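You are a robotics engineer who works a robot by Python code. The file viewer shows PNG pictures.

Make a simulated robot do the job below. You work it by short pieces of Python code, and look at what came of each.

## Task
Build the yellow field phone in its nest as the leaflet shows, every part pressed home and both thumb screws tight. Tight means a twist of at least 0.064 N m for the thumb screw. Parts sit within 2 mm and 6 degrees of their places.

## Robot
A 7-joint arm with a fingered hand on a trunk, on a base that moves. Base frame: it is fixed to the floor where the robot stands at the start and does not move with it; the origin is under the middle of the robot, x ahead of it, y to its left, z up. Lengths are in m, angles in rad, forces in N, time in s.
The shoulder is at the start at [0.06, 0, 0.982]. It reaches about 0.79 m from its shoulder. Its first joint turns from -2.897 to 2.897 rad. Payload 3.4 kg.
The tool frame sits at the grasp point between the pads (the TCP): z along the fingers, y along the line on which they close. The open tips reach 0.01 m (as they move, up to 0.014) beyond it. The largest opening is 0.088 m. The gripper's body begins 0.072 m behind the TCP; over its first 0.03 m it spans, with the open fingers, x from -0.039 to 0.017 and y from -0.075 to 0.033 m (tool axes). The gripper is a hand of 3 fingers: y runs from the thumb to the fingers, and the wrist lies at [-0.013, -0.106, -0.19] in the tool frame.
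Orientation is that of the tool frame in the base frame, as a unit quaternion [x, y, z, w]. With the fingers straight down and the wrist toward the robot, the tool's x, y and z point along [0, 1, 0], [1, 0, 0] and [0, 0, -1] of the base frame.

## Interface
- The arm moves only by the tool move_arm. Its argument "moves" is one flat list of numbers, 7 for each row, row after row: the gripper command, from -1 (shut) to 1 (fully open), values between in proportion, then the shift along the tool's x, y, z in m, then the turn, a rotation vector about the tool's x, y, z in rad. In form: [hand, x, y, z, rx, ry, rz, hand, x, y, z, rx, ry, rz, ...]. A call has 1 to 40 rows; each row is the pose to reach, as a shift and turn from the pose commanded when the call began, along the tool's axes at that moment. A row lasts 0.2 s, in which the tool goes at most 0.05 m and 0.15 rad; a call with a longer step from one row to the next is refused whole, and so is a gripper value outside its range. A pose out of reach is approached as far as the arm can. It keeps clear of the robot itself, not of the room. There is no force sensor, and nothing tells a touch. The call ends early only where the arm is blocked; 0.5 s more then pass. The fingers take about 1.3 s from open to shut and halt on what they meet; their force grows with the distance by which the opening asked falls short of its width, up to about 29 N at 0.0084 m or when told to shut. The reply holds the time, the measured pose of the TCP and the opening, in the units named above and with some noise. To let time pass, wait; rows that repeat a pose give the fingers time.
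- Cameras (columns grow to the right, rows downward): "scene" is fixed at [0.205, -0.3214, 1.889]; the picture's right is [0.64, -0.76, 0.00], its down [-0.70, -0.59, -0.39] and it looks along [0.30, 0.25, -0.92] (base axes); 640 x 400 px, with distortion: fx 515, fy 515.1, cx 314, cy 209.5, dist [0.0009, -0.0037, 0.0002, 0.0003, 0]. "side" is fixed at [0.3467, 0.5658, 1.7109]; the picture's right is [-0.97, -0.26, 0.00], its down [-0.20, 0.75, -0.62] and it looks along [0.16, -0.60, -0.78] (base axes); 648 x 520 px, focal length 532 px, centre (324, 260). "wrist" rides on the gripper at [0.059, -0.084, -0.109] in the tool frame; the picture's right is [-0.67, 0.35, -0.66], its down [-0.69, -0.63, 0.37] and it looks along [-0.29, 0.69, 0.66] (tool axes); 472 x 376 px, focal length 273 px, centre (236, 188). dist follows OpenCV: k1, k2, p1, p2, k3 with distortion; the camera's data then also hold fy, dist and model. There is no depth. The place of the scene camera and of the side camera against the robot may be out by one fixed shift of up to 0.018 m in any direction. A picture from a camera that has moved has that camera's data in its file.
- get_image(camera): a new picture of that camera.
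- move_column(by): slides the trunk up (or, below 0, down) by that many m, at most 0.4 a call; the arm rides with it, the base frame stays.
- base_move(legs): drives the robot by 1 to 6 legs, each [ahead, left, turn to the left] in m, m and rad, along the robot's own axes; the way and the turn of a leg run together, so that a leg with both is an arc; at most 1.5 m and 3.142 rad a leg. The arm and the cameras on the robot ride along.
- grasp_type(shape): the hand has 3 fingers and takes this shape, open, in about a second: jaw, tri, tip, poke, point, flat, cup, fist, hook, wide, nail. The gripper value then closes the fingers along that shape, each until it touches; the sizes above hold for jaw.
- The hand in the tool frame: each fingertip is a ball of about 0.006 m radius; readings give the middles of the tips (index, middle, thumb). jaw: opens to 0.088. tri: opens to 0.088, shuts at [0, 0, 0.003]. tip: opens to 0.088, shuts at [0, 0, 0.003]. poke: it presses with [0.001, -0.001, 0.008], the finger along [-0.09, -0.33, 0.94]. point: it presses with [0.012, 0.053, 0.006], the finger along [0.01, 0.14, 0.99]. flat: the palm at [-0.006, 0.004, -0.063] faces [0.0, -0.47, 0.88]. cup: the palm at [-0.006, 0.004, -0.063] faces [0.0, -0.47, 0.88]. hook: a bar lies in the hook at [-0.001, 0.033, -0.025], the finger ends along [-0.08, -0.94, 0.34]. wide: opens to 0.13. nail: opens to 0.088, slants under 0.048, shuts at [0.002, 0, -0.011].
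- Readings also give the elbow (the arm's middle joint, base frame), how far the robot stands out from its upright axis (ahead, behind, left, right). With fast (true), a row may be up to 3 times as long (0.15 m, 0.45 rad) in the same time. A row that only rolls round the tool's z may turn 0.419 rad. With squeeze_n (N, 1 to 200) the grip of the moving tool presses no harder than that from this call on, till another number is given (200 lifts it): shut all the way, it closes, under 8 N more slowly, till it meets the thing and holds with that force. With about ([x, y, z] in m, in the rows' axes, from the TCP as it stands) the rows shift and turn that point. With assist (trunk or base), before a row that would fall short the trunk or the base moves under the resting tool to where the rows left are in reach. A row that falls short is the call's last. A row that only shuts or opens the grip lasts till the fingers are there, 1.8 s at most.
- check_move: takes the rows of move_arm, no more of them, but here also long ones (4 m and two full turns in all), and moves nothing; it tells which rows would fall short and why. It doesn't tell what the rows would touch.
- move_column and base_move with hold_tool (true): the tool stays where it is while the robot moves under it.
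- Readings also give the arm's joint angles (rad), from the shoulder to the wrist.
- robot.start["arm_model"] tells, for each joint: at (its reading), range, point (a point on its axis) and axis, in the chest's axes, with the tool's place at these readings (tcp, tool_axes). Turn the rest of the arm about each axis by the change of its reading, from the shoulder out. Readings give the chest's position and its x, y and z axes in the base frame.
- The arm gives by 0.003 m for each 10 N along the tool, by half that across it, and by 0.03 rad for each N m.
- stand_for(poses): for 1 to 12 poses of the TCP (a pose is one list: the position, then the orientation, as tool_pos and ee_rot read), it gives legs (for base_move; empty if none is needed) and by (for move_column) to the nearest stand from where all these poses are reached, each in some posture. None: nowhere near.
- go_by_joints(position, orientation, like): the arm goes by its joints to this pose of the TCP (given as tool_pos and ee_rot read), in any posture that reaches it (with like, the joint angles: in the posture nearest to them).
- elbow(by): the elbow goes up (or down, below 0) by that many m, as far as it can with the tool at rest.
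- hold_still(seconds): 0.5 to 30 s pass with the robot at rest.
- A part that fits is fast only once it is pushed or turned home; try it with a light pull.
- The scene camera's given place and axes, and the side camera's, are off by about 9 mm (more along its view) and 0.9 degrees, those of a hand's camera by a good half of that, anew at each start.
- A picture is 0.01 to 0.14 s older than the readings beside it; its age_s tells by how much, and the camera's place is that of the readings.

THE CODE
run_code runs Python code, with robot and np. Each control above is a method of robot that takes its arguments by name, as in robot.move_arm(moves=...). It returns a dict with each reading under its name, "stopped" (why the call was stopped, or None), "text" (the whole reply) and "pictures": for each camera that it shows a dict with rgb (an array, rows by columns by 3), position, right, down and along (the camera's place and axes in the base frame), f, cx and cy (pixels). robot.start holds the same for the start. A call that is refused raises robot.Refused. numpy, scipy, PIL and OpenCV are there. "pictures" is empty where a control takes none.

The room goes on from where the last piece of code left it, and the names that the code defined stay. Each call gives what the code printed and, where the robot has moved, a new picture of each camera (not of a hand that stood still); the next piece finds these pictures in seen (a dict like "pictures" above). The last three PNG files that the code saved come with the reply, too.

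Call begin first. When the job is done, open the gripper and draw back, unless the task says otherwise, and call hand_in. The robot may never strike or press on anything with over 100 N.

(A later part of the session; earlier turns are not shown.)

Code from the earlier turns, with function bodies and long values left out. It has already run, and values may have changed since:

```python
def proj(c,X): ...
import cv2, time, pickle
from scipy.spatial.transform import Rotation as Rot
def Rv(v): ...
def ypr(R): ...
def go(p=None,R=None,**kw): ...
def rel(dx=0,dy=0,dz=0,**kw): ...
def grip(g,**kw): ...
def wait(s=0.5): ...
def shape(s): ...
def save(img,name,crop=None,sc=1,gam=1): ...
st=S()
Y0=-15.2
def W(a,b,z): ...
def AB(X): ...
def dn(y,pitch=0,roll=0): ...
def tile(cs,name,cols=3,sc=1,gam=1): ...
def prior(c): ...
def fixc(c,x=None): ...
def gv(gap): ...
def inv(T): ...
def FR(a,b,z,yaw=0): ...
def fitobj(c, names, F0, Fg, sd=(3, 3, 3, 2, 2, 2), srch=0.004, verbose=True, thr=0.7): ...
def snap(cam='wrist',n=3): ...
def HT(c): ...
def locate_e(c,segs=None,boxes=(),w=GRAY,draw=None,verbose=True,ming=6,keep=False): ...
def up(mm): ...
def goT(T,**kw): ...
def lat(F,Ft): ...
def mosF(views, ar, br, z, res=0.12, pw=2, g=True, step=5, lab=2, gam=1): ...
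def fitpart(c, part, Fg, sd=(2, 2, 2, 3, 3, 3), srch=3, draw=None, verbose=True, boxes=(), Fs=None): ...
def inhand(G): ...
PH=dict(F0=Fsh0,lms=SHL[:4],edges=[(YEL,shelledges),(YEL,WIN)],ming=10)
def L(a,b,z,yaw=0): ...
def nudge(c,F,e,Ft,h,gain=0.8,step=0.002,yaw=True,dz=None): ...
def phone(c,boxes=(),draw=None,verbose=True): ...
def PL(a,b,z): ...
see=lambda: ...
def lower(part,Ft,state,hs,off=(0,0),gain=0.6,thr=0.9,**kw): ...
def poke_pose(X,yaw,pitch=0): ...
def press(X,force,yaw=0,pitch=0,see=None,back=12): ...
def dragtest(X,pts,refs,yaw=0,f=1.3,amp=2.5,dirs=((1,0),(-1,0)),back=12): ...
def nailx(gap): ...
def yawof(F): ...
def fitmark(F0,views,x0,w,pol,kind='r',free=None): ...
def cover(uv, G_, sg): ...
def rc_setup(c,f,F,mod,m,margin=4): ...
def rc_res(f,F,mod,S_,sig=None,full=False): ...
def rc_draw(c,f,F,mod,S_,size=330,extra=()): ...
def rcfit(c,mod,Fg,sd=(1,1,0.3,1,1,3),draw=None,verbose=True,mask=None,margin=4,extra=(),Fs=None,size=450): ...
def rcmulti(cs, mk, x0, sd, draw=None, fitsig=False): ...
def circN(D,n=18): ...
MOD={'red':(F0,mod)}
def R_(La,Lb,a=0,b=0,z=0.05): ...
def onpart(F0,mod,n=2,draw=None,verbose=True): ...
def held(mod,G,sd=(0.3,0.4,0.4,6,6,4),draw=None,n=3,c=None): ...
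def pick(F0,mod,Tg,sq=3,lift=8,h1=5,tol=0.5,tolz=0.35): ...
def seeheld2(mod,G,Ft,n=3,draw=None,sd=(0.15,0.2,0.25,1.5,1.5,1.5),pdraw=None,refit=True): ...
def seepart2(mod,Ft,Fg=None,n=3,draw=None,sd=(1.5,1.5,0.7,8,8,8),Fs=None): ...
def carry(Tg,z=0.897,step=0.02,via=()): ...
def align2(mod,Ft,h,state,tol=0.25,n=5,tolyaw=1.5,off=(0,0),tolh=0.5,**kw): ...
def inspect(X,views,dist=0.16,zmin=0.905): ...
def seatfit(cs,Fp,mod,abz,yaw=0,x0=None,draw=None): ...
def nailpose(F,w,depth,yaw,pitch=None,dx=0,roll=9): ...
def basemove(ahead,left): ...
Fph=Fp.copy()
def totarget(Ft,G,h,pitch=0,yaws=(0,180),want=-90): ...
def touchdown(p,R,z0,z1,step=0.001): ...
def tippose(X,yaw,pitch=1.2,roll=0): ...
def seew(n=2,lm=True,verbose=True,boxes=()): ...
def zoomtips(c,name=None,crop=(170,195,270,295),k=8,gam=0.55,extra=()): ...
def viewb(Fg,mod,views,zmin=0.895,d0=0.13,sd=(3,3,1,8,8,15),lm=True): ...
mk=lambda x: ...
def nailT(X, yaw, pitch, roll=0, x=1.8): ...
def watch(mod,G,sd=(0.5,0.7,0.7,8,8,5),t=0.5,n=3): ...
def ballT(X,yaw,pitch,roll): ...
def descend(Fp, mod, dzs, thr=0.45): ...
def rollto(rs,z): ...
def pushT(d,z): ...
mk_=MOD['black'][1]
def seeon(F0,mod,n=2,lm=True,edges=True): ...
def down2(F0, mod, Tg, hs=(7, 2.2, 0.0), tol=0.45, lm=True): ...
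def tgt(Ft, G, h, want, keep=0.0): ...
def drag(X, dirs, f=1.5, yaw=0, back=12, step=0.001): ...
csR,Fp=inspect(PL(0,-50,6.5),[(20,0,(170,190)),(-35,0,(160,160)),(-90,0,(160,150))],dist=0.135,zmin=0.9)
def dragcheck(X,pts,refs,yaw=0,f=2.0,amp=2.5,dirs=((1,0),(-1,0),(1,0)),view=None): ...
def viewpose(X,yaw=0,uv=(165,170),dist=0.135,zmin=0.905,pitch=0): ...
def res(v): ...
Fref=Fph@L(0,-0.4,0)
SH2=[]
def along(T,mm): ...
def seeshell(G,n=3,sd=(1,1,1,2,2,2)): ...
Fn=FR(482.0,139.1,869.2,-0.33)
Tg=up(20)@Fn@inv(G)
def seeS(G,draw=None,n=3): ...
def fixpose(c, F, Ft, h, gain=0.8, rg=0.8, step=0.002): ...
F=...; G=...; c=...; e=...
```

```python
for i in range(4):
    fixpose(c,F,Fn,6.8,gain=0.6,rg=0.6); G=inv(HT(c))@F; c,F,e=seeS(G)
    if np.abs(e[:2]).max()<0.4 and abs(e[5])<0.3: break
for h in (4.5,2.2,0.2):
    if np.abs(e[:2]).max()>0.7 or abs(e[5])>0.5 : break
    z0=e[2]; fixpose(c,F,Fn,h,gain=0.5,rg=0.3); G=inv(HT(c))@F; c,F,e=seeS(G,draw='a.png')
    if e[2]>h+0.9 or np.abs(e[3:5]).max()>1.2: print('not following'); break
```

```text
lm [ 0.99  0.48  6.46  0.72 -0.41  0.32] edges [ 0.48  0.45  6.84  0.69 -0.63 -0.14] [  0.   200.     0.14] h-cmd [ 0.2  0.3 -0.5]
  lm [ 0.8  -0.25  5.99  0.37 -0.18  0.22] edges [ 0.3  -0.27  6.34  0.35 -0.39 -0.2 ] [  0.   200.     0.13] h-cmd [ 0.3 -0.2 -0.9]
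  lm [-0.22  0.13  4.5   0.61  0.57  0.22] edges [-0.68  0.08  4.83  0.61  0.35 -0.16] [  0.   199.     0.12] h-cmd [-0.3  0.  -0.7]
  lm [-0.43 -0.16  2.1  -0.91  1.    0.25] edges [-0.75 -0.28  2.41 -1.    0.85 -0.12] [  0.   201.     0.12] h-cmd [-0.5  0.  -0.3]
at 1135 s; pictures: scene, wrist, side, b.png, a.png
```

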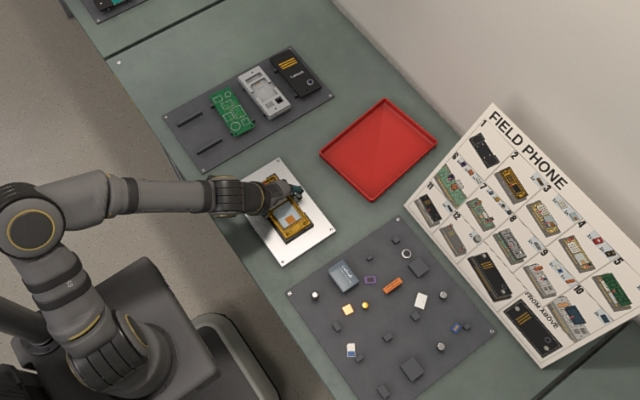

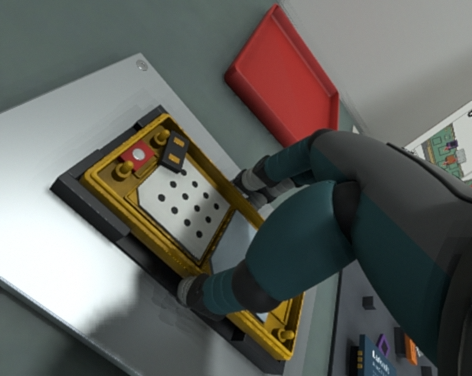

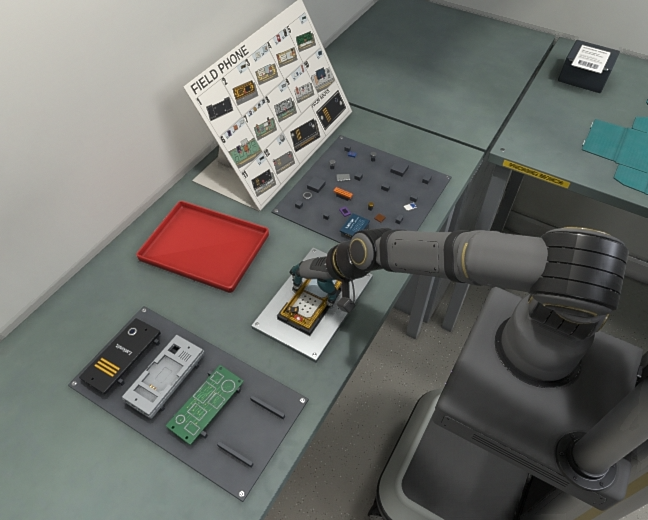

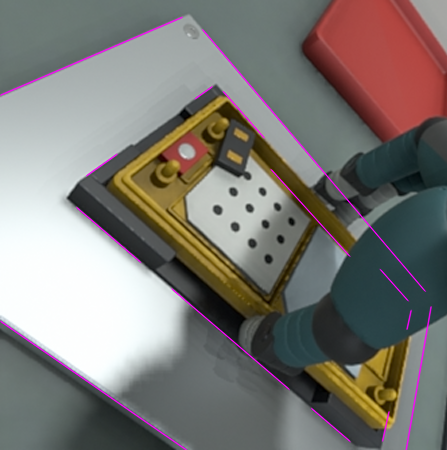

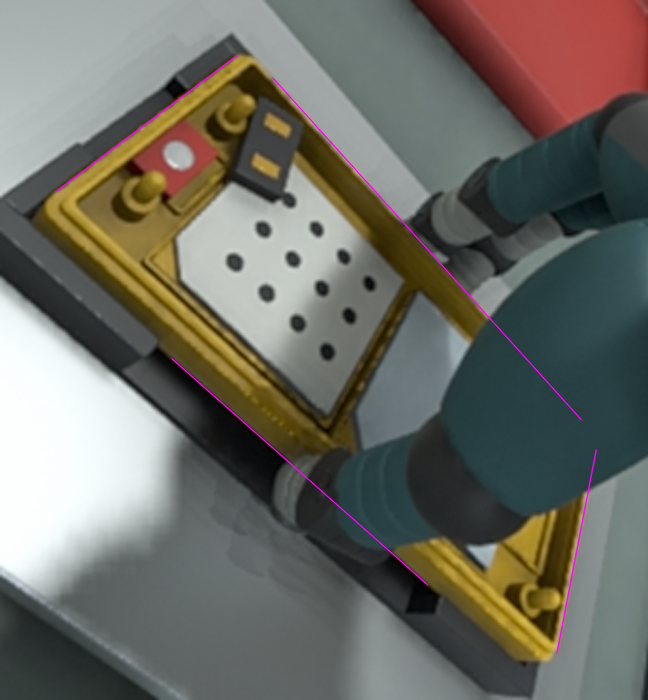

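```python
fixpose(c,F,Fn,0.1,gain=0.4,rg=0.5); G=inv(HT(c))@F; c,F,e=seeS(G)
if e[2]<1.0:
    grip(gv(0.080)); print(st.last['fingertips']); rel(dz=0.012,step=0.003); rel(dz=0.04,step=0.015)
    shape('poke'); grip(-1,squeeze_n=200)
    csL,Fp=inspect(PL(5,50,6.5),[(60,0,(180,150)),(20,0,(170,170)),(-25,0,(160,160)),(-70,0,(150,150))],dist=0.135,zmin=0.905)
    V=[(c,c['Fph']) for c in csL]
    save(mosF(V,(-36,36),(-10,75),8,res=0.09,gam=0.8),'a.png')
    ims=[]
    for c in csL:
        u=proj(fixc(c),PL(8,52,7)).astype(int); ims.append(cv2.resize(c['rgb'][u[1]-50:u[1]+50,u[0]-55:u[0]+55],None,fx=5,fy=5,interpolation=cv2.INTER_CUBIC))
    tile(ims,'b.png',cols=2,gam=0.8)
```

```text
lm [-0.14 -0.27  0.27  0.    0.24  0.28] edges [-0.47 -0.24  0.56  0.07  0.01 -0.06] [  0.   199.     0.13] h-cmd [-0.3  0.1  0.2]
[[0.0045, 0.0457, 0.0029], [-0.0099, 0.0459, 0.0034], [0.0002, -0.0475, 0.0015]]
  shell [ 0.12 -0.62 -0.05] [0.16 0.43 0.11]
at 1153 s; pictures: scene, wrist, side, a.png, b.png
```

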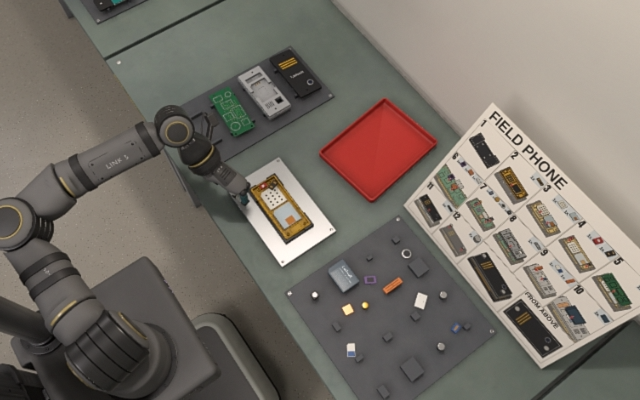

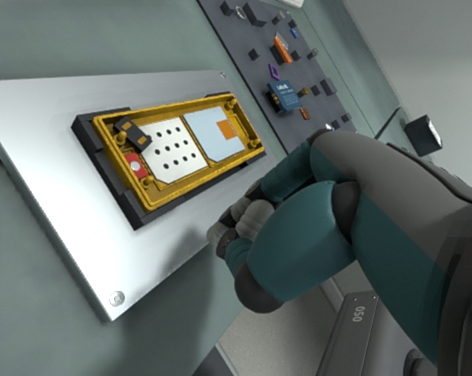

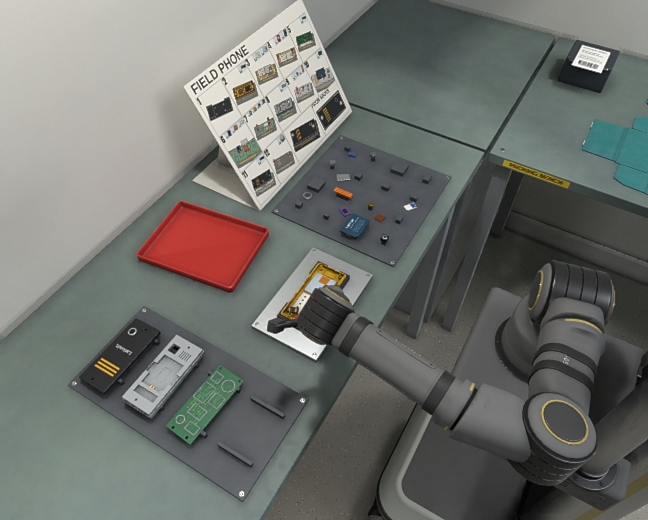

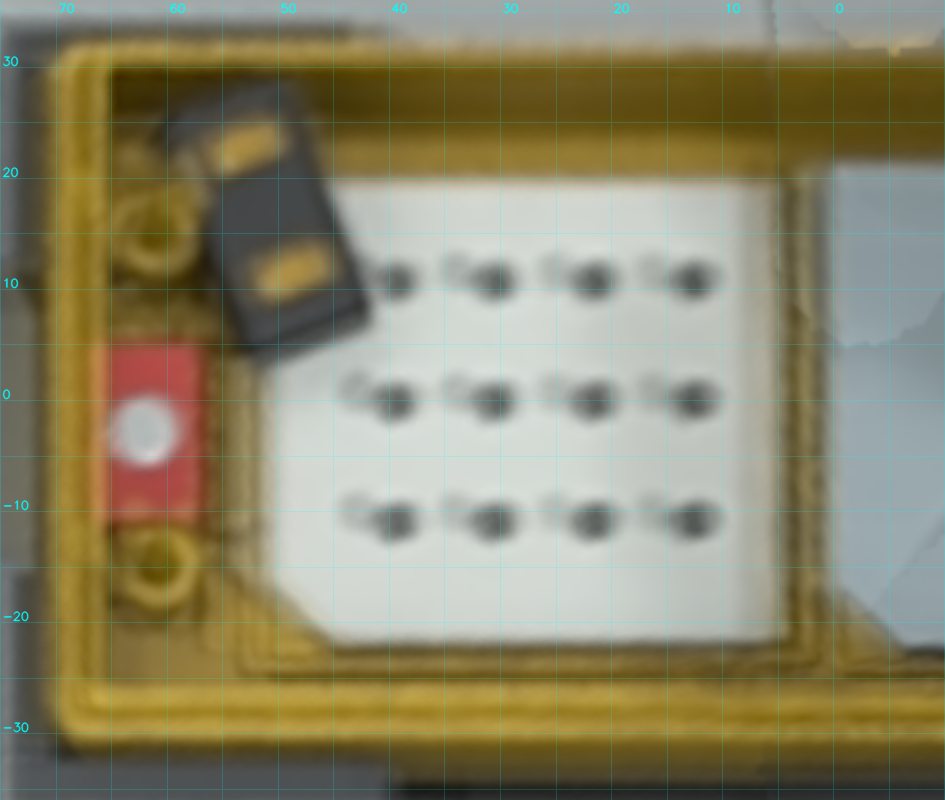

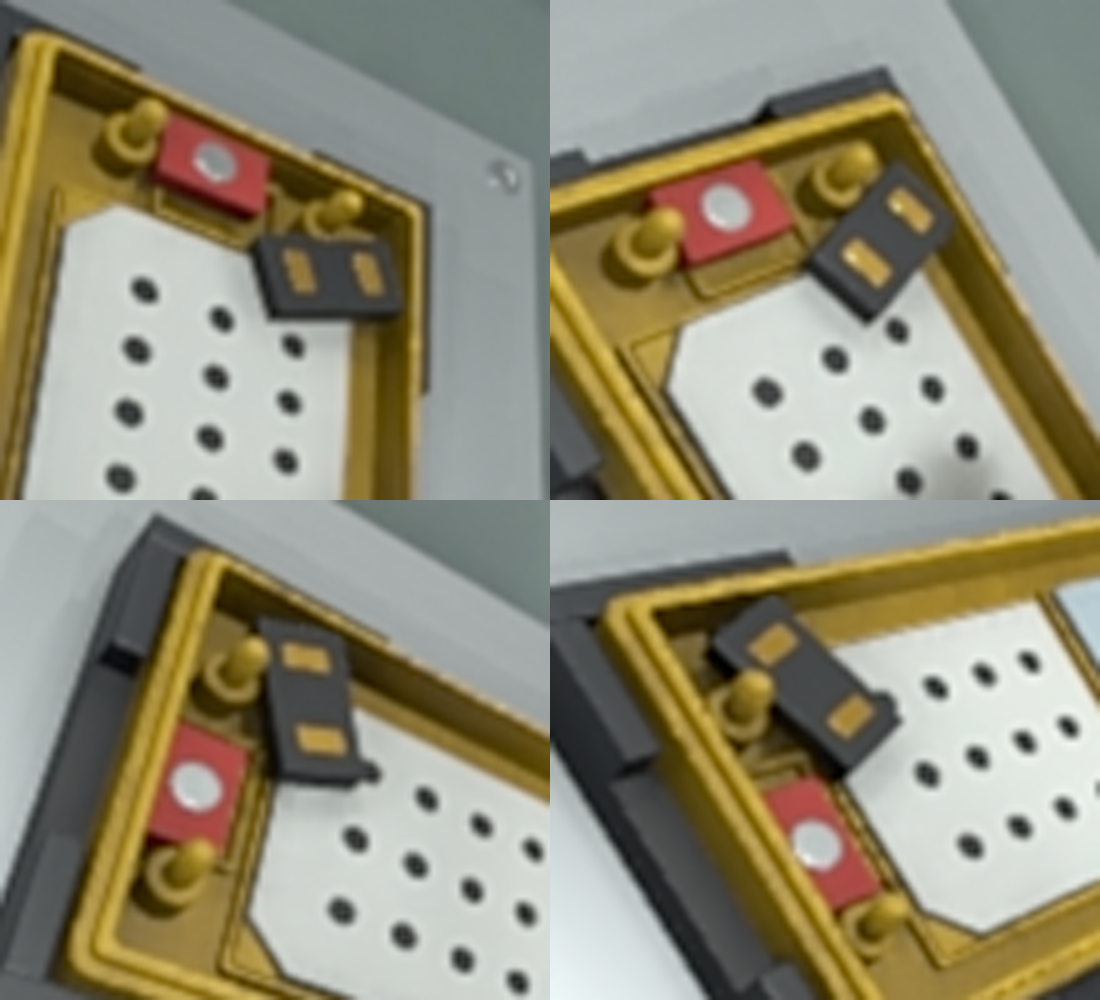

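```python
x,Fb=seatfit(csL,Fp,mk_,(16,50.5,9.6),yaw=20)
x,Fr=seatfit(csL,Fp,MOD['red'][1],(-2.5,62,8.5))
go(np.r_[PL(0,40,0)[:2],0.91],dn(0))
c=drag(PL(12.3,47.8,9.6),[(-3,-5),(-12,-20)],f=2.0,step=0.002)
c=drag(PL(-1.5,61,8.5),[(1.5,-1.0),(3.2,-2.0,-0.3)],f=2.0,step=0.001)
cs,Fp=inspect(PL(0,45,6.5),[(20,0,(170,170)),(-25,0,(160,160))],dist=0.135,zmin=0.905)
save(mosF([(c,c['Fph']) for c in cs],(-36,36),(-10,75),8,res=0.1,gam=0.8),'a.png')
x,Fr=seatfit(cs,Fp,MOD['red'][1],(0,60.5,6.5),draw='b.png')
```

```text
[ 0.29  0.66  0.08 -0.5   0.04  0.61] rms 5.1 4
[-0.74 -0.02  0.21  6.15 -1.2  -0.04] rms 5.4 4
  tip at [12.97 48.26 10.43] force 4.8 N shell [ 0.14 -1.28  0.2 ]
  tip at [ 9.41 42.49 10.18] force 4.0 N shell [-0.03 -1.16  0.05]
  tip at [ 0.47 28.15  9.55] force 1.9 N shell [-0.16 -1.07 -0.1 ]
  tip at [-0.77 60.89  8.65] force 2.5 N shell [-0.12 -1.32  0.09]
  tip at [ 0.64 60.21  7.89] force -0.0 N shell [-0.48 -0.98  0.3 ]
  tip at [ 1.59 59.22  7.78] force 0.6 N shell [-0.52 -1.2   0.16]
  shell [-0.72 -0.13 -0.05] [0.26 0.13 0.12]
[-2.46 -0.58  1.5   1.12  8.67 -2.76] rms 5.3 2
at 1179 s; pictures: scene, wrist, side, a.png, b.png
```

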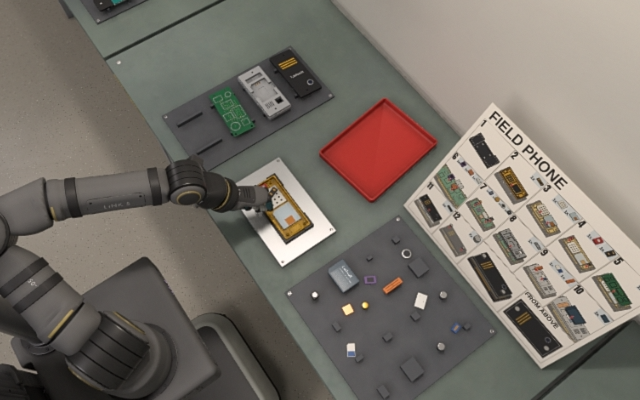

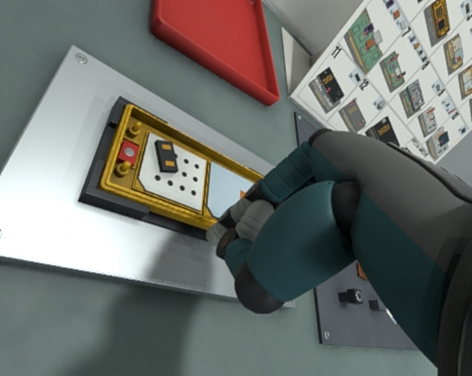

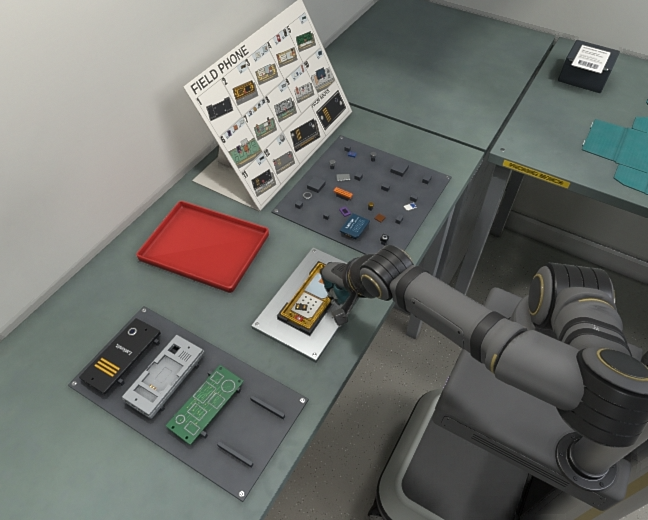

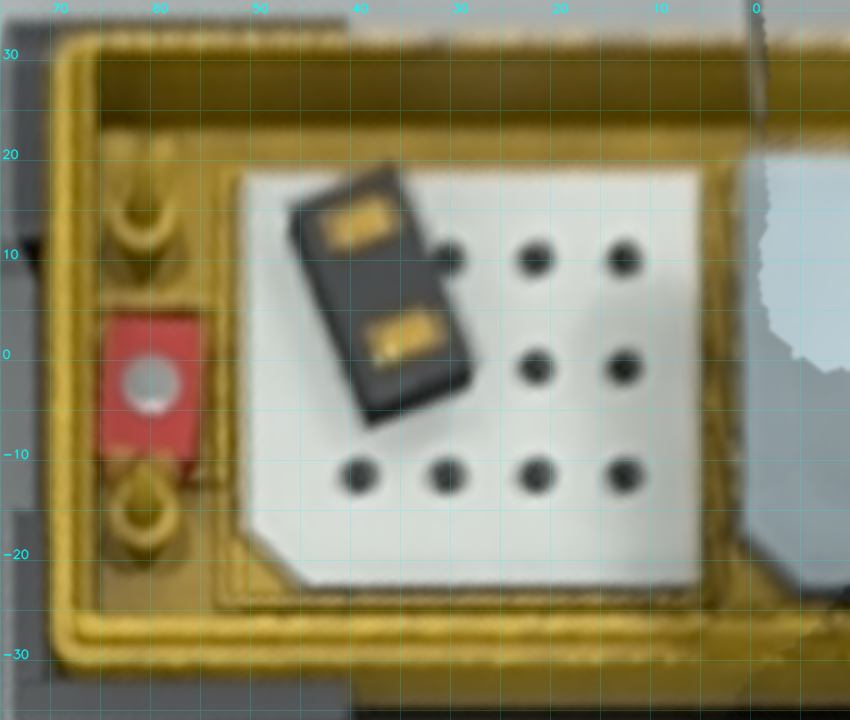

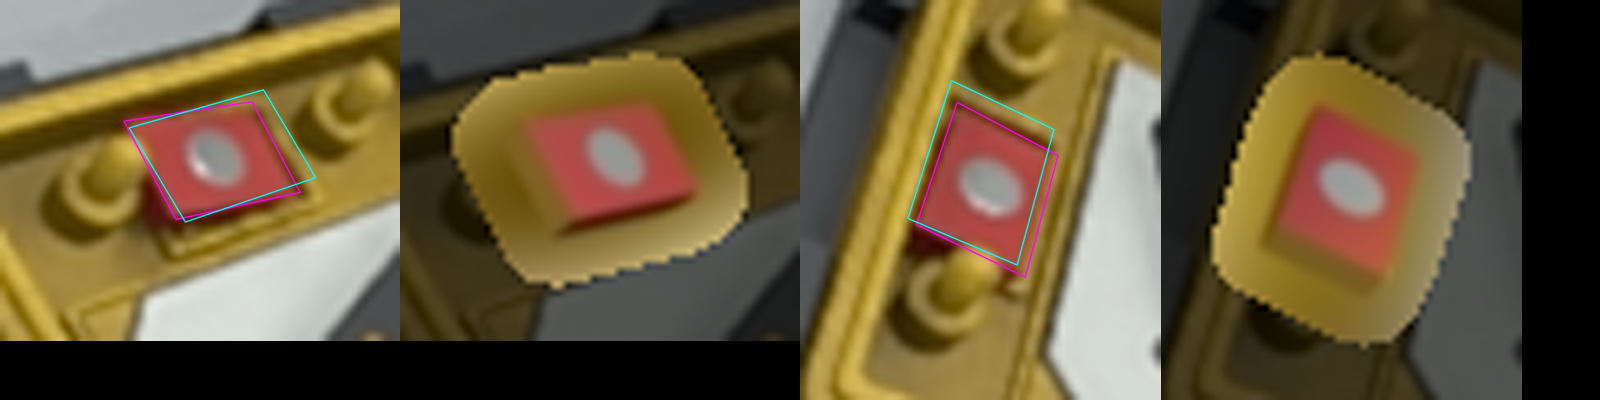

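```python
go(np.r_[PL(0,40,0)[:2],0.91],dn(0))
c=drag(PL(-3.3,60,8.1),[(2.5,0,-0.3),(5,0.3,-0.7)],f=3.0,step=0.001)
c=drag(PL(7.5,37.0,9.6),[(-3,-7),(-8,-19)],f=3.5,step=0.002)
cs,Fp=inspect(PL(0,45,6.5),[(20,0,(170,170)),(-25,0,(160,160))],dist=0.135,zmin=0.905)
save(mosF([(c,c['Fph']) for c in cs],(-36,36),(-10,75),8,res=0.1,gam=0.8),'a.png')
x,Fr=seatfit(cs,Fp,MOD['red'][1],(0,60.5,6.5),draw='b.png')
```

```text
tip at [-3.17 60.52  7.53] force 1.1 N shell [-0.67 -1.13  0.11]
  tip at [-0.64 60.96  7.51] force 2.0 N shell [-0.76 -1.1   0.18]
  tip at [ 1.88 61.14  6.79] force 1.0 N shell [-0.73 -1.    0.21]
  tip at [ 7.52 37.19 10.27] force 5.7 N shell [-0.74 -0.75  0.01]
  tip at [ 4.88 30.81 10.68] force 7.1 N shell [-0.78 -0.85 -0.06]
  tip at [-1.07 18.21  9.53] force 3.3 N shell [-0.75 -0.89 -0.13]
  shell [-0.79 -0.2  -0.05] [0.21 0.19 0.13]
[-0.   -0.73  0.48  0.63  0.29  0.07] rms 5.0 2
at 1204 s; pictures: scene, wrist, side, a.png, b.png
```

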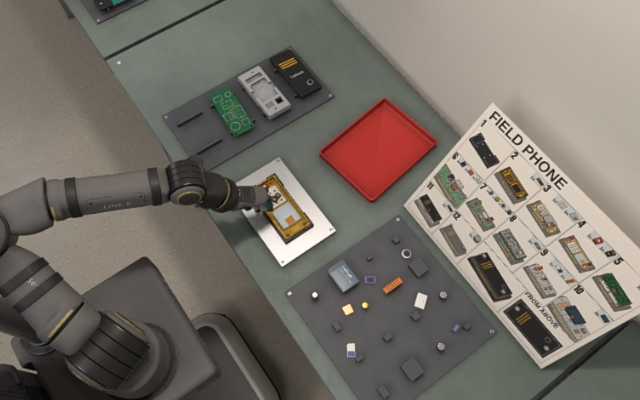

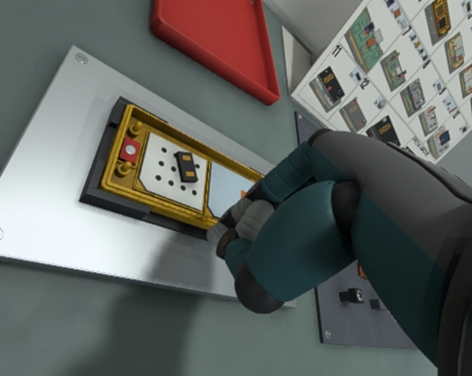

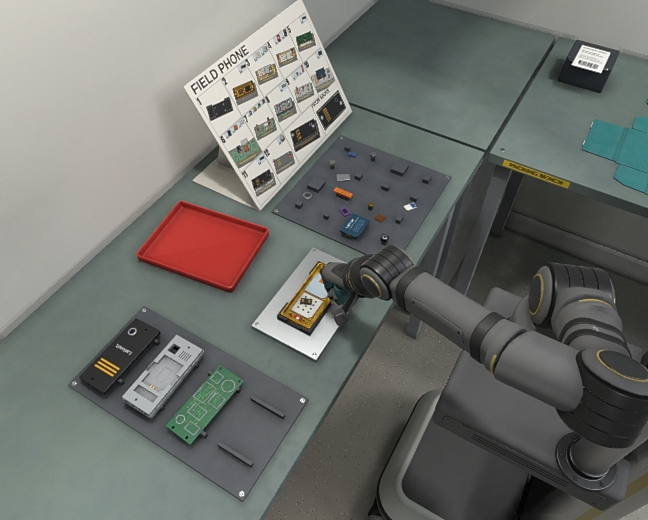

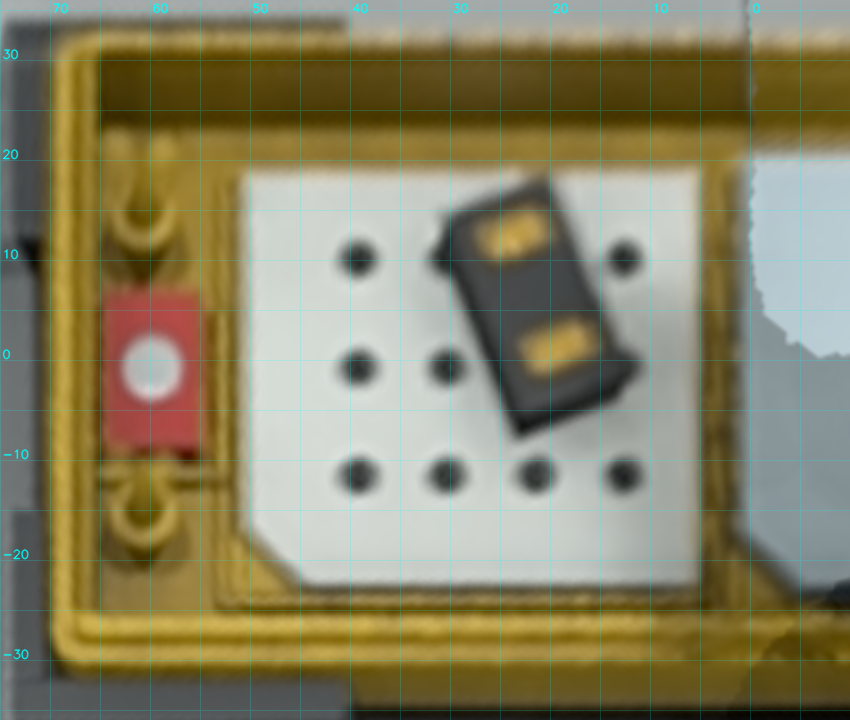

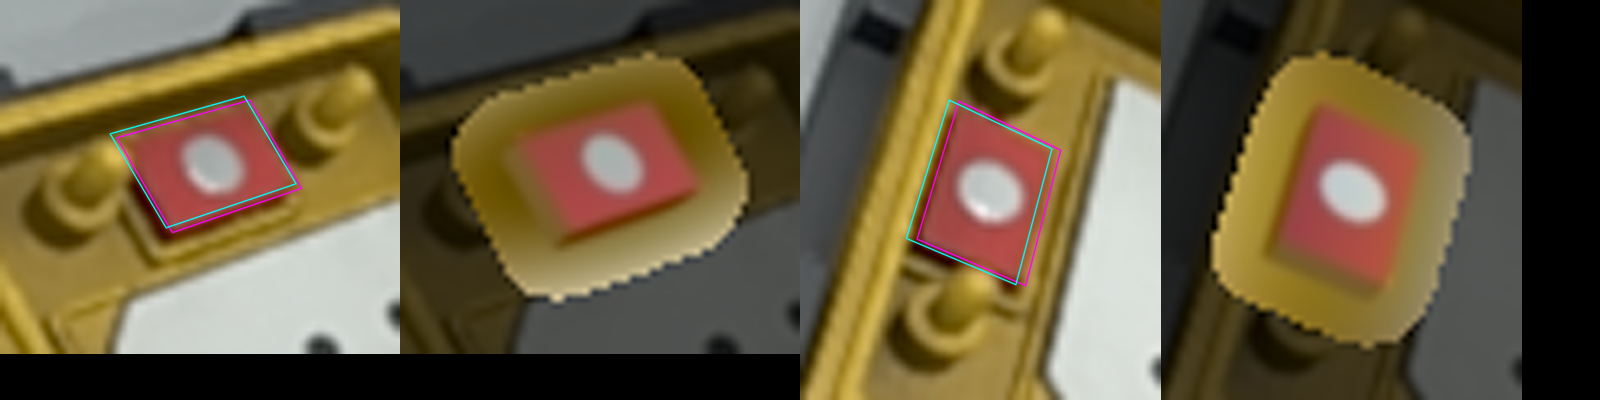

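```python
x,Fb=seatfit(cs,Fp,mk_,(6.5,21.8,9.6),yaw=22); eb=lat(Fb,Fp); Fb=Fp@L(eb[0],eb[1],9.6,eb[5]); print(eb)
go(np.r_[PL(0,60,0)[:2],0.905],dn(0))
c=press(PL(-1.5,60,6.5),30)
go(np.r_[st.p[:2],0.92]); shape('nail'); grip(gv(0.018),squeeze_n=1.5)
yb=yawof(Fb)-90
Tg=nailT(np.r_[Fb[:2,3],0.8692+0.0056-0.0003],yb,3,x=2.6); print(AB(Tg[:3,3])*1e3)
go(np.r_[Tg[:2,3],0.90],Tg[:3,:3])
def seeon2(F0,mod,n=2):
    wait(0.5); c=snap(n=n); La,Lb=np.ptp(mod['poly'],axis=0); phone(c,boxes=[(F0,La,Lb,-mod['t'],0)],verbose=False)
    F=rcfit(c,mod,F0,sd=(1.5,1.5,0.1,0.04,0.04,2),verbose=False); G=inv(HT(c))@F
    print('  cmdz %.1f z-cmd %.1f read-cmd %.1f'%(c['cp'][2]*1e3,(c['P'][2]-c['cp'][2])*1e3,(prior(c)[0][2]-c['cp'][2])*1e3),inhand(G),(c['tips'][[0,2]]*1e3).round(1).tolist(),np.round(st.fq,1))
    return c,G,F
goT(up(7)@Tg,step=0.008); c,G,F=seeon2(Fb,mk_)
err=lambda:((c['P']-F[:3,3])-(Tg[:3,3]-Fb[:3,3]))*[1,1,0]
for h in (2.5,0.3):
    go(np.r_[(c['cp']-0.8*err())[:2],Tg[2,3]+h/1e3],step=0.0025); c,G,F=seeon2(Fb,mk_)
zoomtips(c,'a.png',crop=(165,165,285,285),k=6,extra=[(F,mk_)])
```

```text
[-0.92  0.22  0.    1.87  0.89  0.07] rms 4.6 2
[ 5.5675 21.6654  9.6021  1.6732  1.2426 22.0722]
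  pressed: tip at [ 0.05 59.61  6.24] force 29 N
[484.6859 159.2207 870.981 ]
  cmdz 878.0 z-cmd -0.5 read-cmd -0.7 in hand xyz [ 2.8   0.17 -1.35] tilt about y 0.0 about x 3.1 [[2.4, 16.1, -11.2], [1.8, -15.3, -11.5]] [1050.     3.2]
  cmdz 873.5 z-cmd -0.7 read-cmd -0.8 in hand xyz [ 2.91 -0.32 -6.06] tilt about y 0.1 about x 3.1 [[2.4, 16.1, -11.2], [1.8, -15.3, -11.5]] [1193.     3.1]
  cmdz 871.3 z-cmd -0.2 read-cmd 1.0 in hand xyz [ 3.06 -0.29 -7.75] tilt about y 0.0 about x 3.1 [[2.4, 16.1, -11.2], [2.3, -15.7, -12.1]] [1140.    3.]
at 1224 s; pictures: scene, wrist, side, a.png
```

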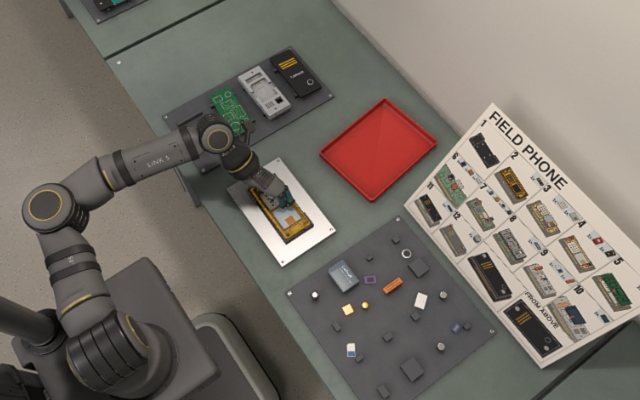

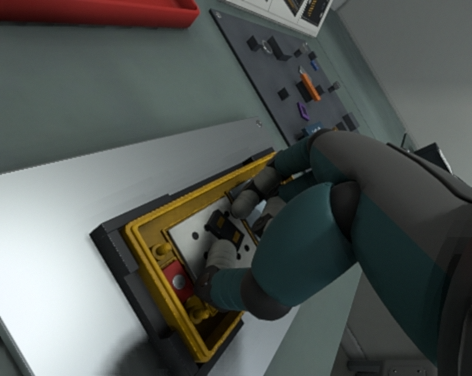

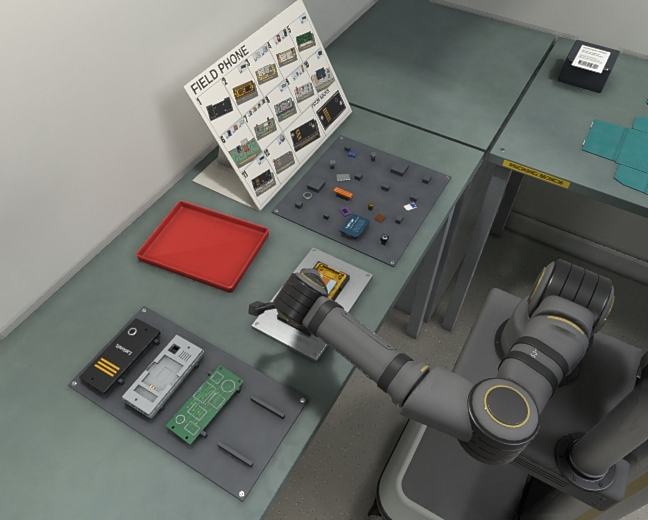

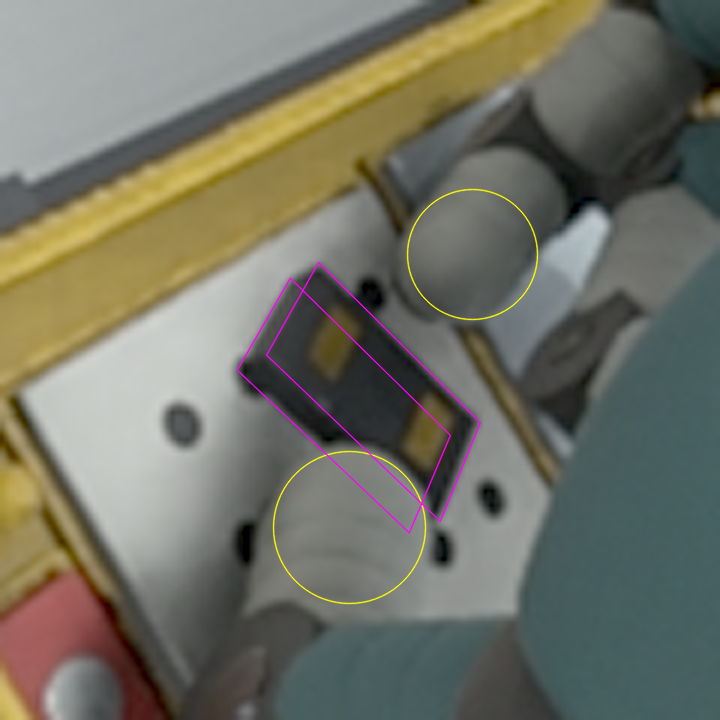

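```python
grip(-1,squeeze_n=1.5); ims=[]
c,G=watch(mk_,G,sd=(0.3,1,0.3,3,3,5))
rel(dz=0.009,step=0.003)
for t in (0.5,1.5): c,G=watch(mk_,G,t=t,sd=(0.3,0.4,0.4,6,6,4))
tile(ims,'c.png',cols=4)
if st.last['finger_gap']>0.006:
    Tg,Ft=tgt(Fph@L(0,-57.8,6.5),G,9,-90,keep=0.2); print(ypr(Tg[:3,:3])-[Y0,0,0],AB(Tg[:3,3])*1e3)
    carry(Tg,z=0.882,step=0.012)
    c,F,e=seeheld2(mk_,G,Ft,draw='a.png',sd=(0.2,0.25,0.3,3,3,2))
```

```text
t 1225.6 in hand xyz [ 3.12 -2.01 -7.77] tilt about y 2.4 about x 2.4 gap 0.0086 [[2.9, 7.9, -9.8], [0.6, -13.3, -11.9]] [912.    3.2]
  t 1227.0 in hand xyz [ 3.6  -2.24 -7.47] tilt about y -5.0 about x 15.2 gap 0.0077 [[2.9, 7.9, -9.8], [0.6, -13.3, -11.9]] [929.    3.7]
  t 1228.5 in hand xyz [ 3.71 -2.34 -7.62] tilt about y -5.4 about x 15.7 gap 0.0077 [[2.9, 7.9, -9.8], [0.6, -13.3, -11.9]] [934.    3.7]
[-90.97  12.39   4.2 ] [478.4463  77.6416 877.5167]
  ab h [-0.63  1.37  8.29] tilt [ 0.7 -0.1] yaw 1.5 | [ 3.83 -2.44 -7.71] [768.    4.4] gap 0.0076 | h-cmd [ 0.2  0.2 -0.8] h-read [-0.   0.1 -1.2] shell [ 0.39 -0.97  0.64]
at 1232 s; pictures: scene, wrist, side, c.png, a.png
```

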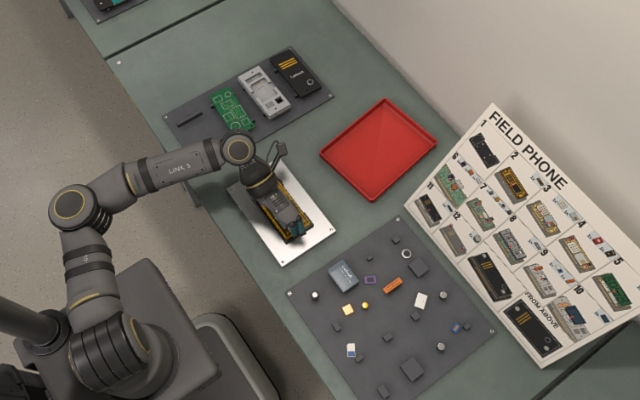

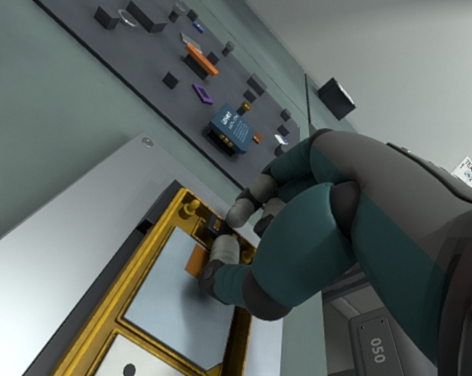

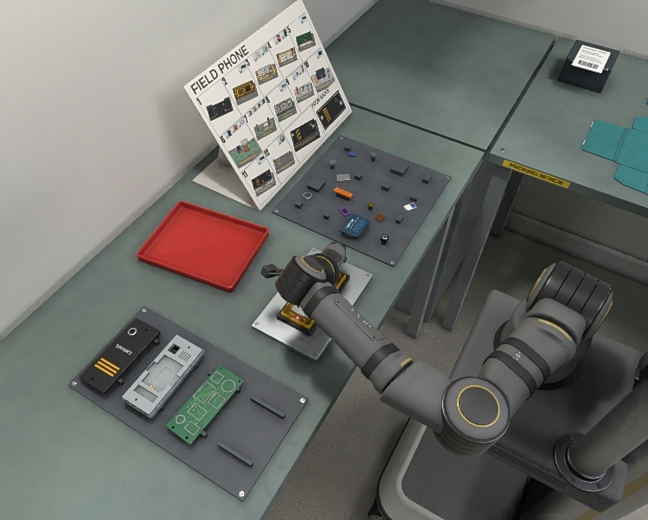

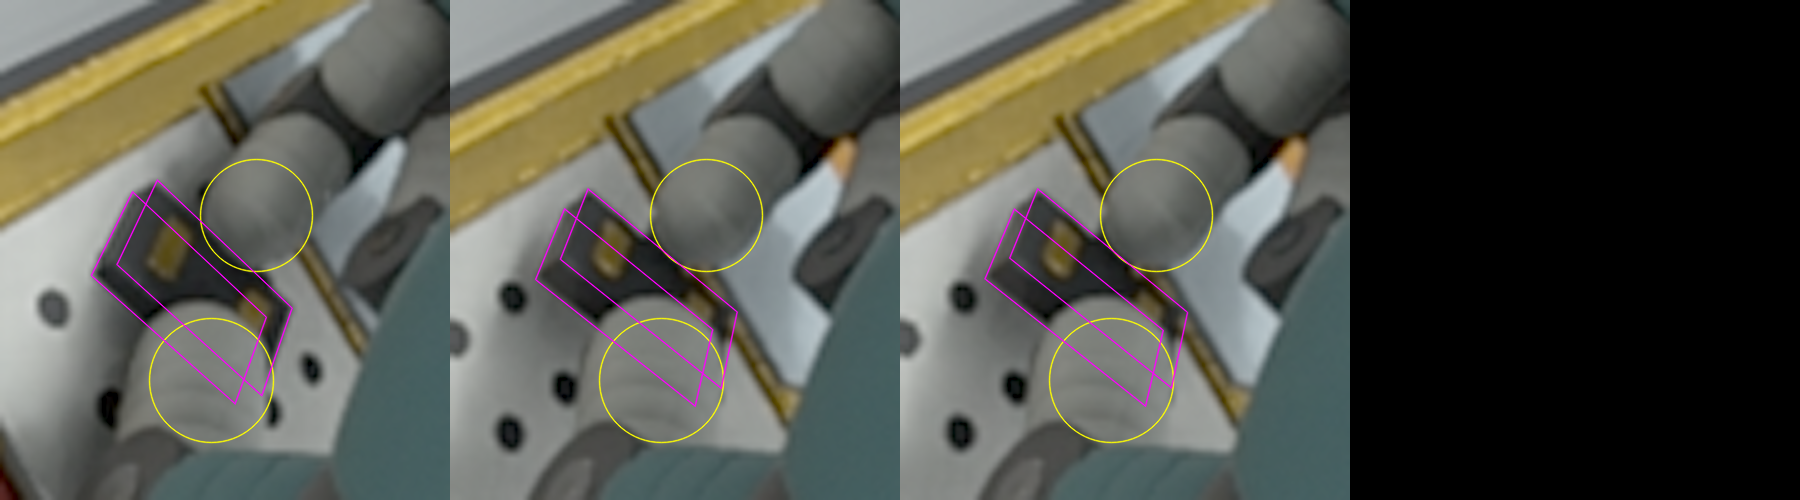

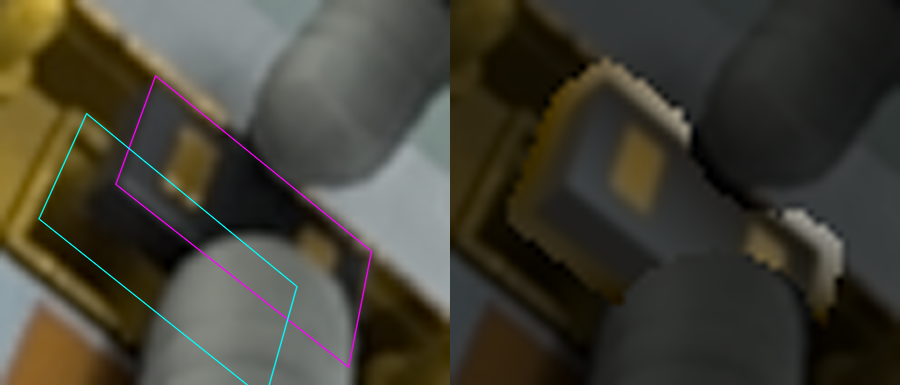

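```python
F2=fitobj(c,SH2,Fref,Fref,sd=(1,1,0.03,0.01,0.01,0.3)); print(lat(F2,Fph).round(2))
phone(c,boxes=[(F,22,12,-4,0)],draw='b.png')
V=[(c,c['Fph'])]
tile([mosF(V,(-34,34),(-72,-25),z,res=0.1,gam=0.7) for z in (5,)]+[mosF([(c,Fph)],(-34,34),(-72,-25),5,res=0.1,gam=0.7),mosF([(s,s['Fph']) for s in csR[2:]],(-34,34),(-72,-25),5,res=0.1,gam=0.7)],'a.png',cols=3)
```

```text
fit ['sh10', 'sh13'] rms 0.09 abz [482.64 139.18 869.2 ] yaw -0.45 tilt(about b,a) 0.00 0.00
[ 0.71 -0.19 -0.    0.    0.   -0.16]
  hand [478.68  77.86 876.73] vs cmd [ 0.24  0.21 -0.79] vs read [-0.   0.1 -1.2] shell [ 0.39 -0.95  0.63] [  0.   117.     0.35]
at 1232 s; pictures: bw.png, b.png, a.png
```

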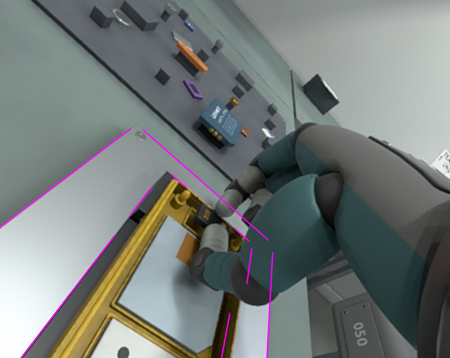

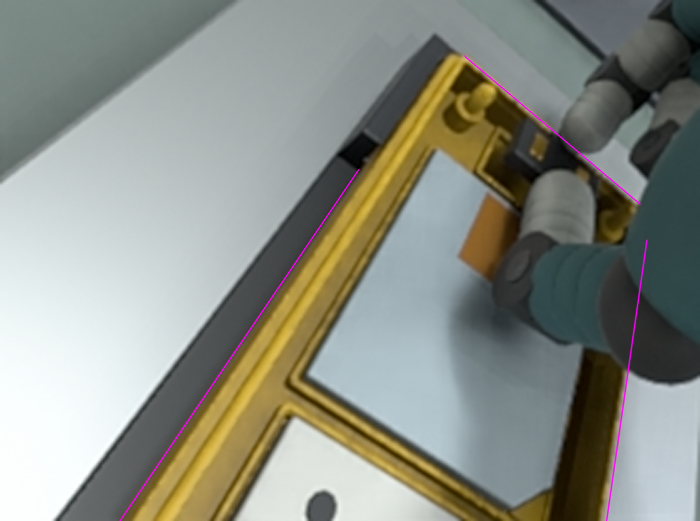

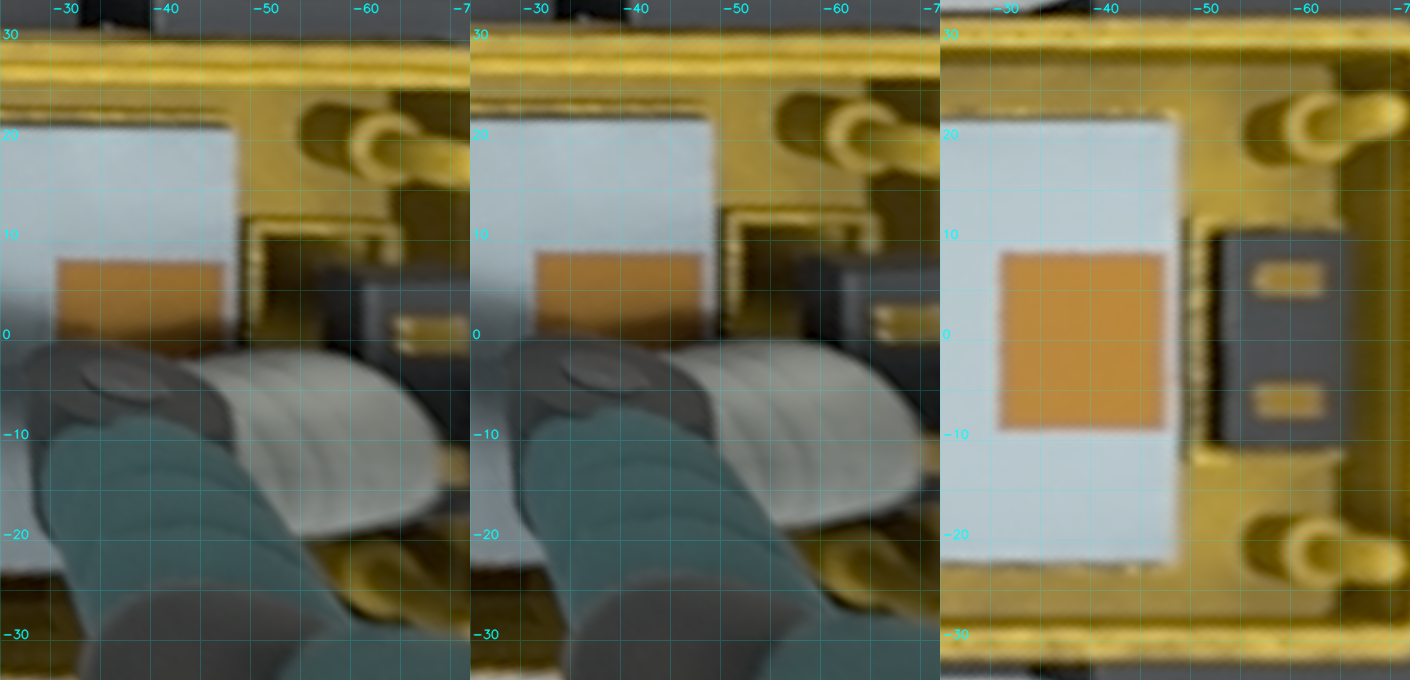

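```python
fl=yawof(inv(FR(0,0,0))@FR(0,0,0)@Ft)-yawof(Fph); print(fl)
Ft=Fph@L(-0.4,-58.1,6.5,round(fl/180)*180)
c,F,e=seeheld2(mk_,inv(HT(c))@F,Ft,sd=(0.1,0.15,0.2,1.5,1.5,1.5))
nudge(c,F,e,Ft,6.6,gain=0.9); c,F,e=seeheld2(mk_,inv(HT(c))@F,Ft,sd=(0.1,0.15,0.2,1.5,1.5,1.5))
nudge(c,F,e,Ft,5.6,gain=0.7); c,F,e=seeheld2(mk_,inv(HT(c))@F,Ft,sd=(0.1,0.15,0.2,1.5,1.5,1.5),draw='a.png')
```

```text
-3.219646771412954e-15
  ab h [0.04 1.69 8.17] tilt [-0.9 -0.8] yaw 1.9 | [ 3.88 -2.41 -7.81] [762.    4.4] gap 0.0076 | h-cmd [ 0.4  0.3 -1. ] h-read [ 0.1  0.1 -1.3] shell [ 0.38 -1.01  0.64]
  ab h [0.1  0.22 6.88] tilt [-1.7 -0.2] yaw 1.3 | [ 3.89 -2.51 -7.79] [765.    4.1] gap 0.0077 | h-cmd [-0.3  0.4 -0.7] h-read [-0.2  0.  -0.1] shell [ 0.2  -0.82 -0.04]
  ab h [0.21 0.3  6.57] tilt [-5.2  0.4] yaw 0.8 | [ 3.87 -2.65 -7.8 ] [784.   4.] gap 0.0078 | h-cmd [-0.2  0.7  0.3] h-read [-0.1 -0.   0. ] shell [ 0.14 -0.8  -0.1 ]
at 1235 s; pictures: scene, wrist, side, a.png
```

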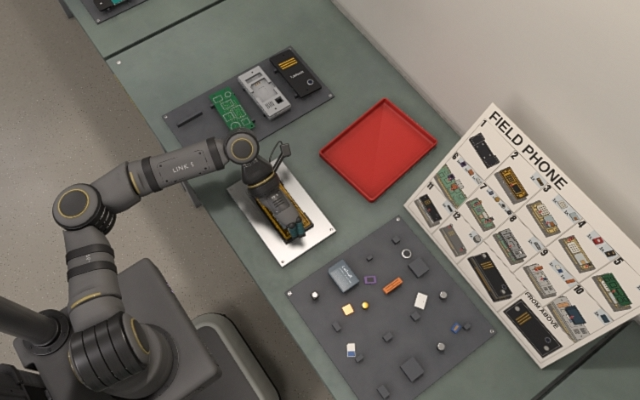

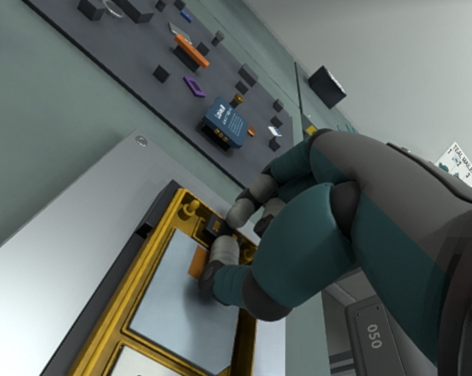

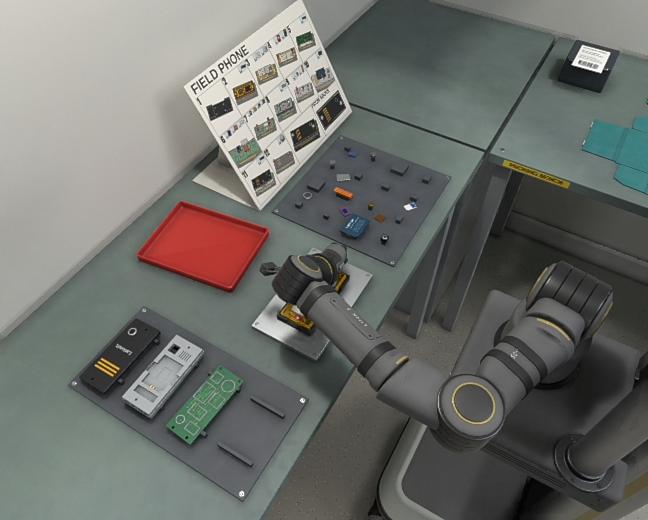

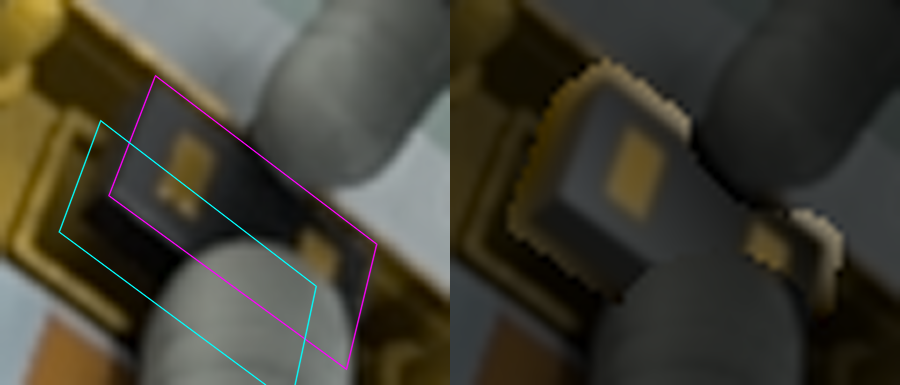

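```python
rel(dz=0.0005,step=0.002); grip(gv(0.016)); rel(dz=0.012,step=0.004); rel(dz=0.028); shape('poke'); grip(-1,squeeze_n=200)
cs,Fp=inspect(PL(0,-58.25,6.5),[(-80,0,(170,170)),(-35,0,(170,170)),(20,0,(170,190))],dist=0.13,zmin=0.905)
x,F=seatfit(cs,Fp,mk_,(0,-58.25,6.5),draw='a.png')
```

```text
shell [-0.33  0.07  0.01] [0.27 0.18 0.07]
[ 0.38 -0.27  0.03 -2.89  0.36  0.34] rms 4.4 3
at 1248 s; pictures: scene, wrist, side, a.png
```

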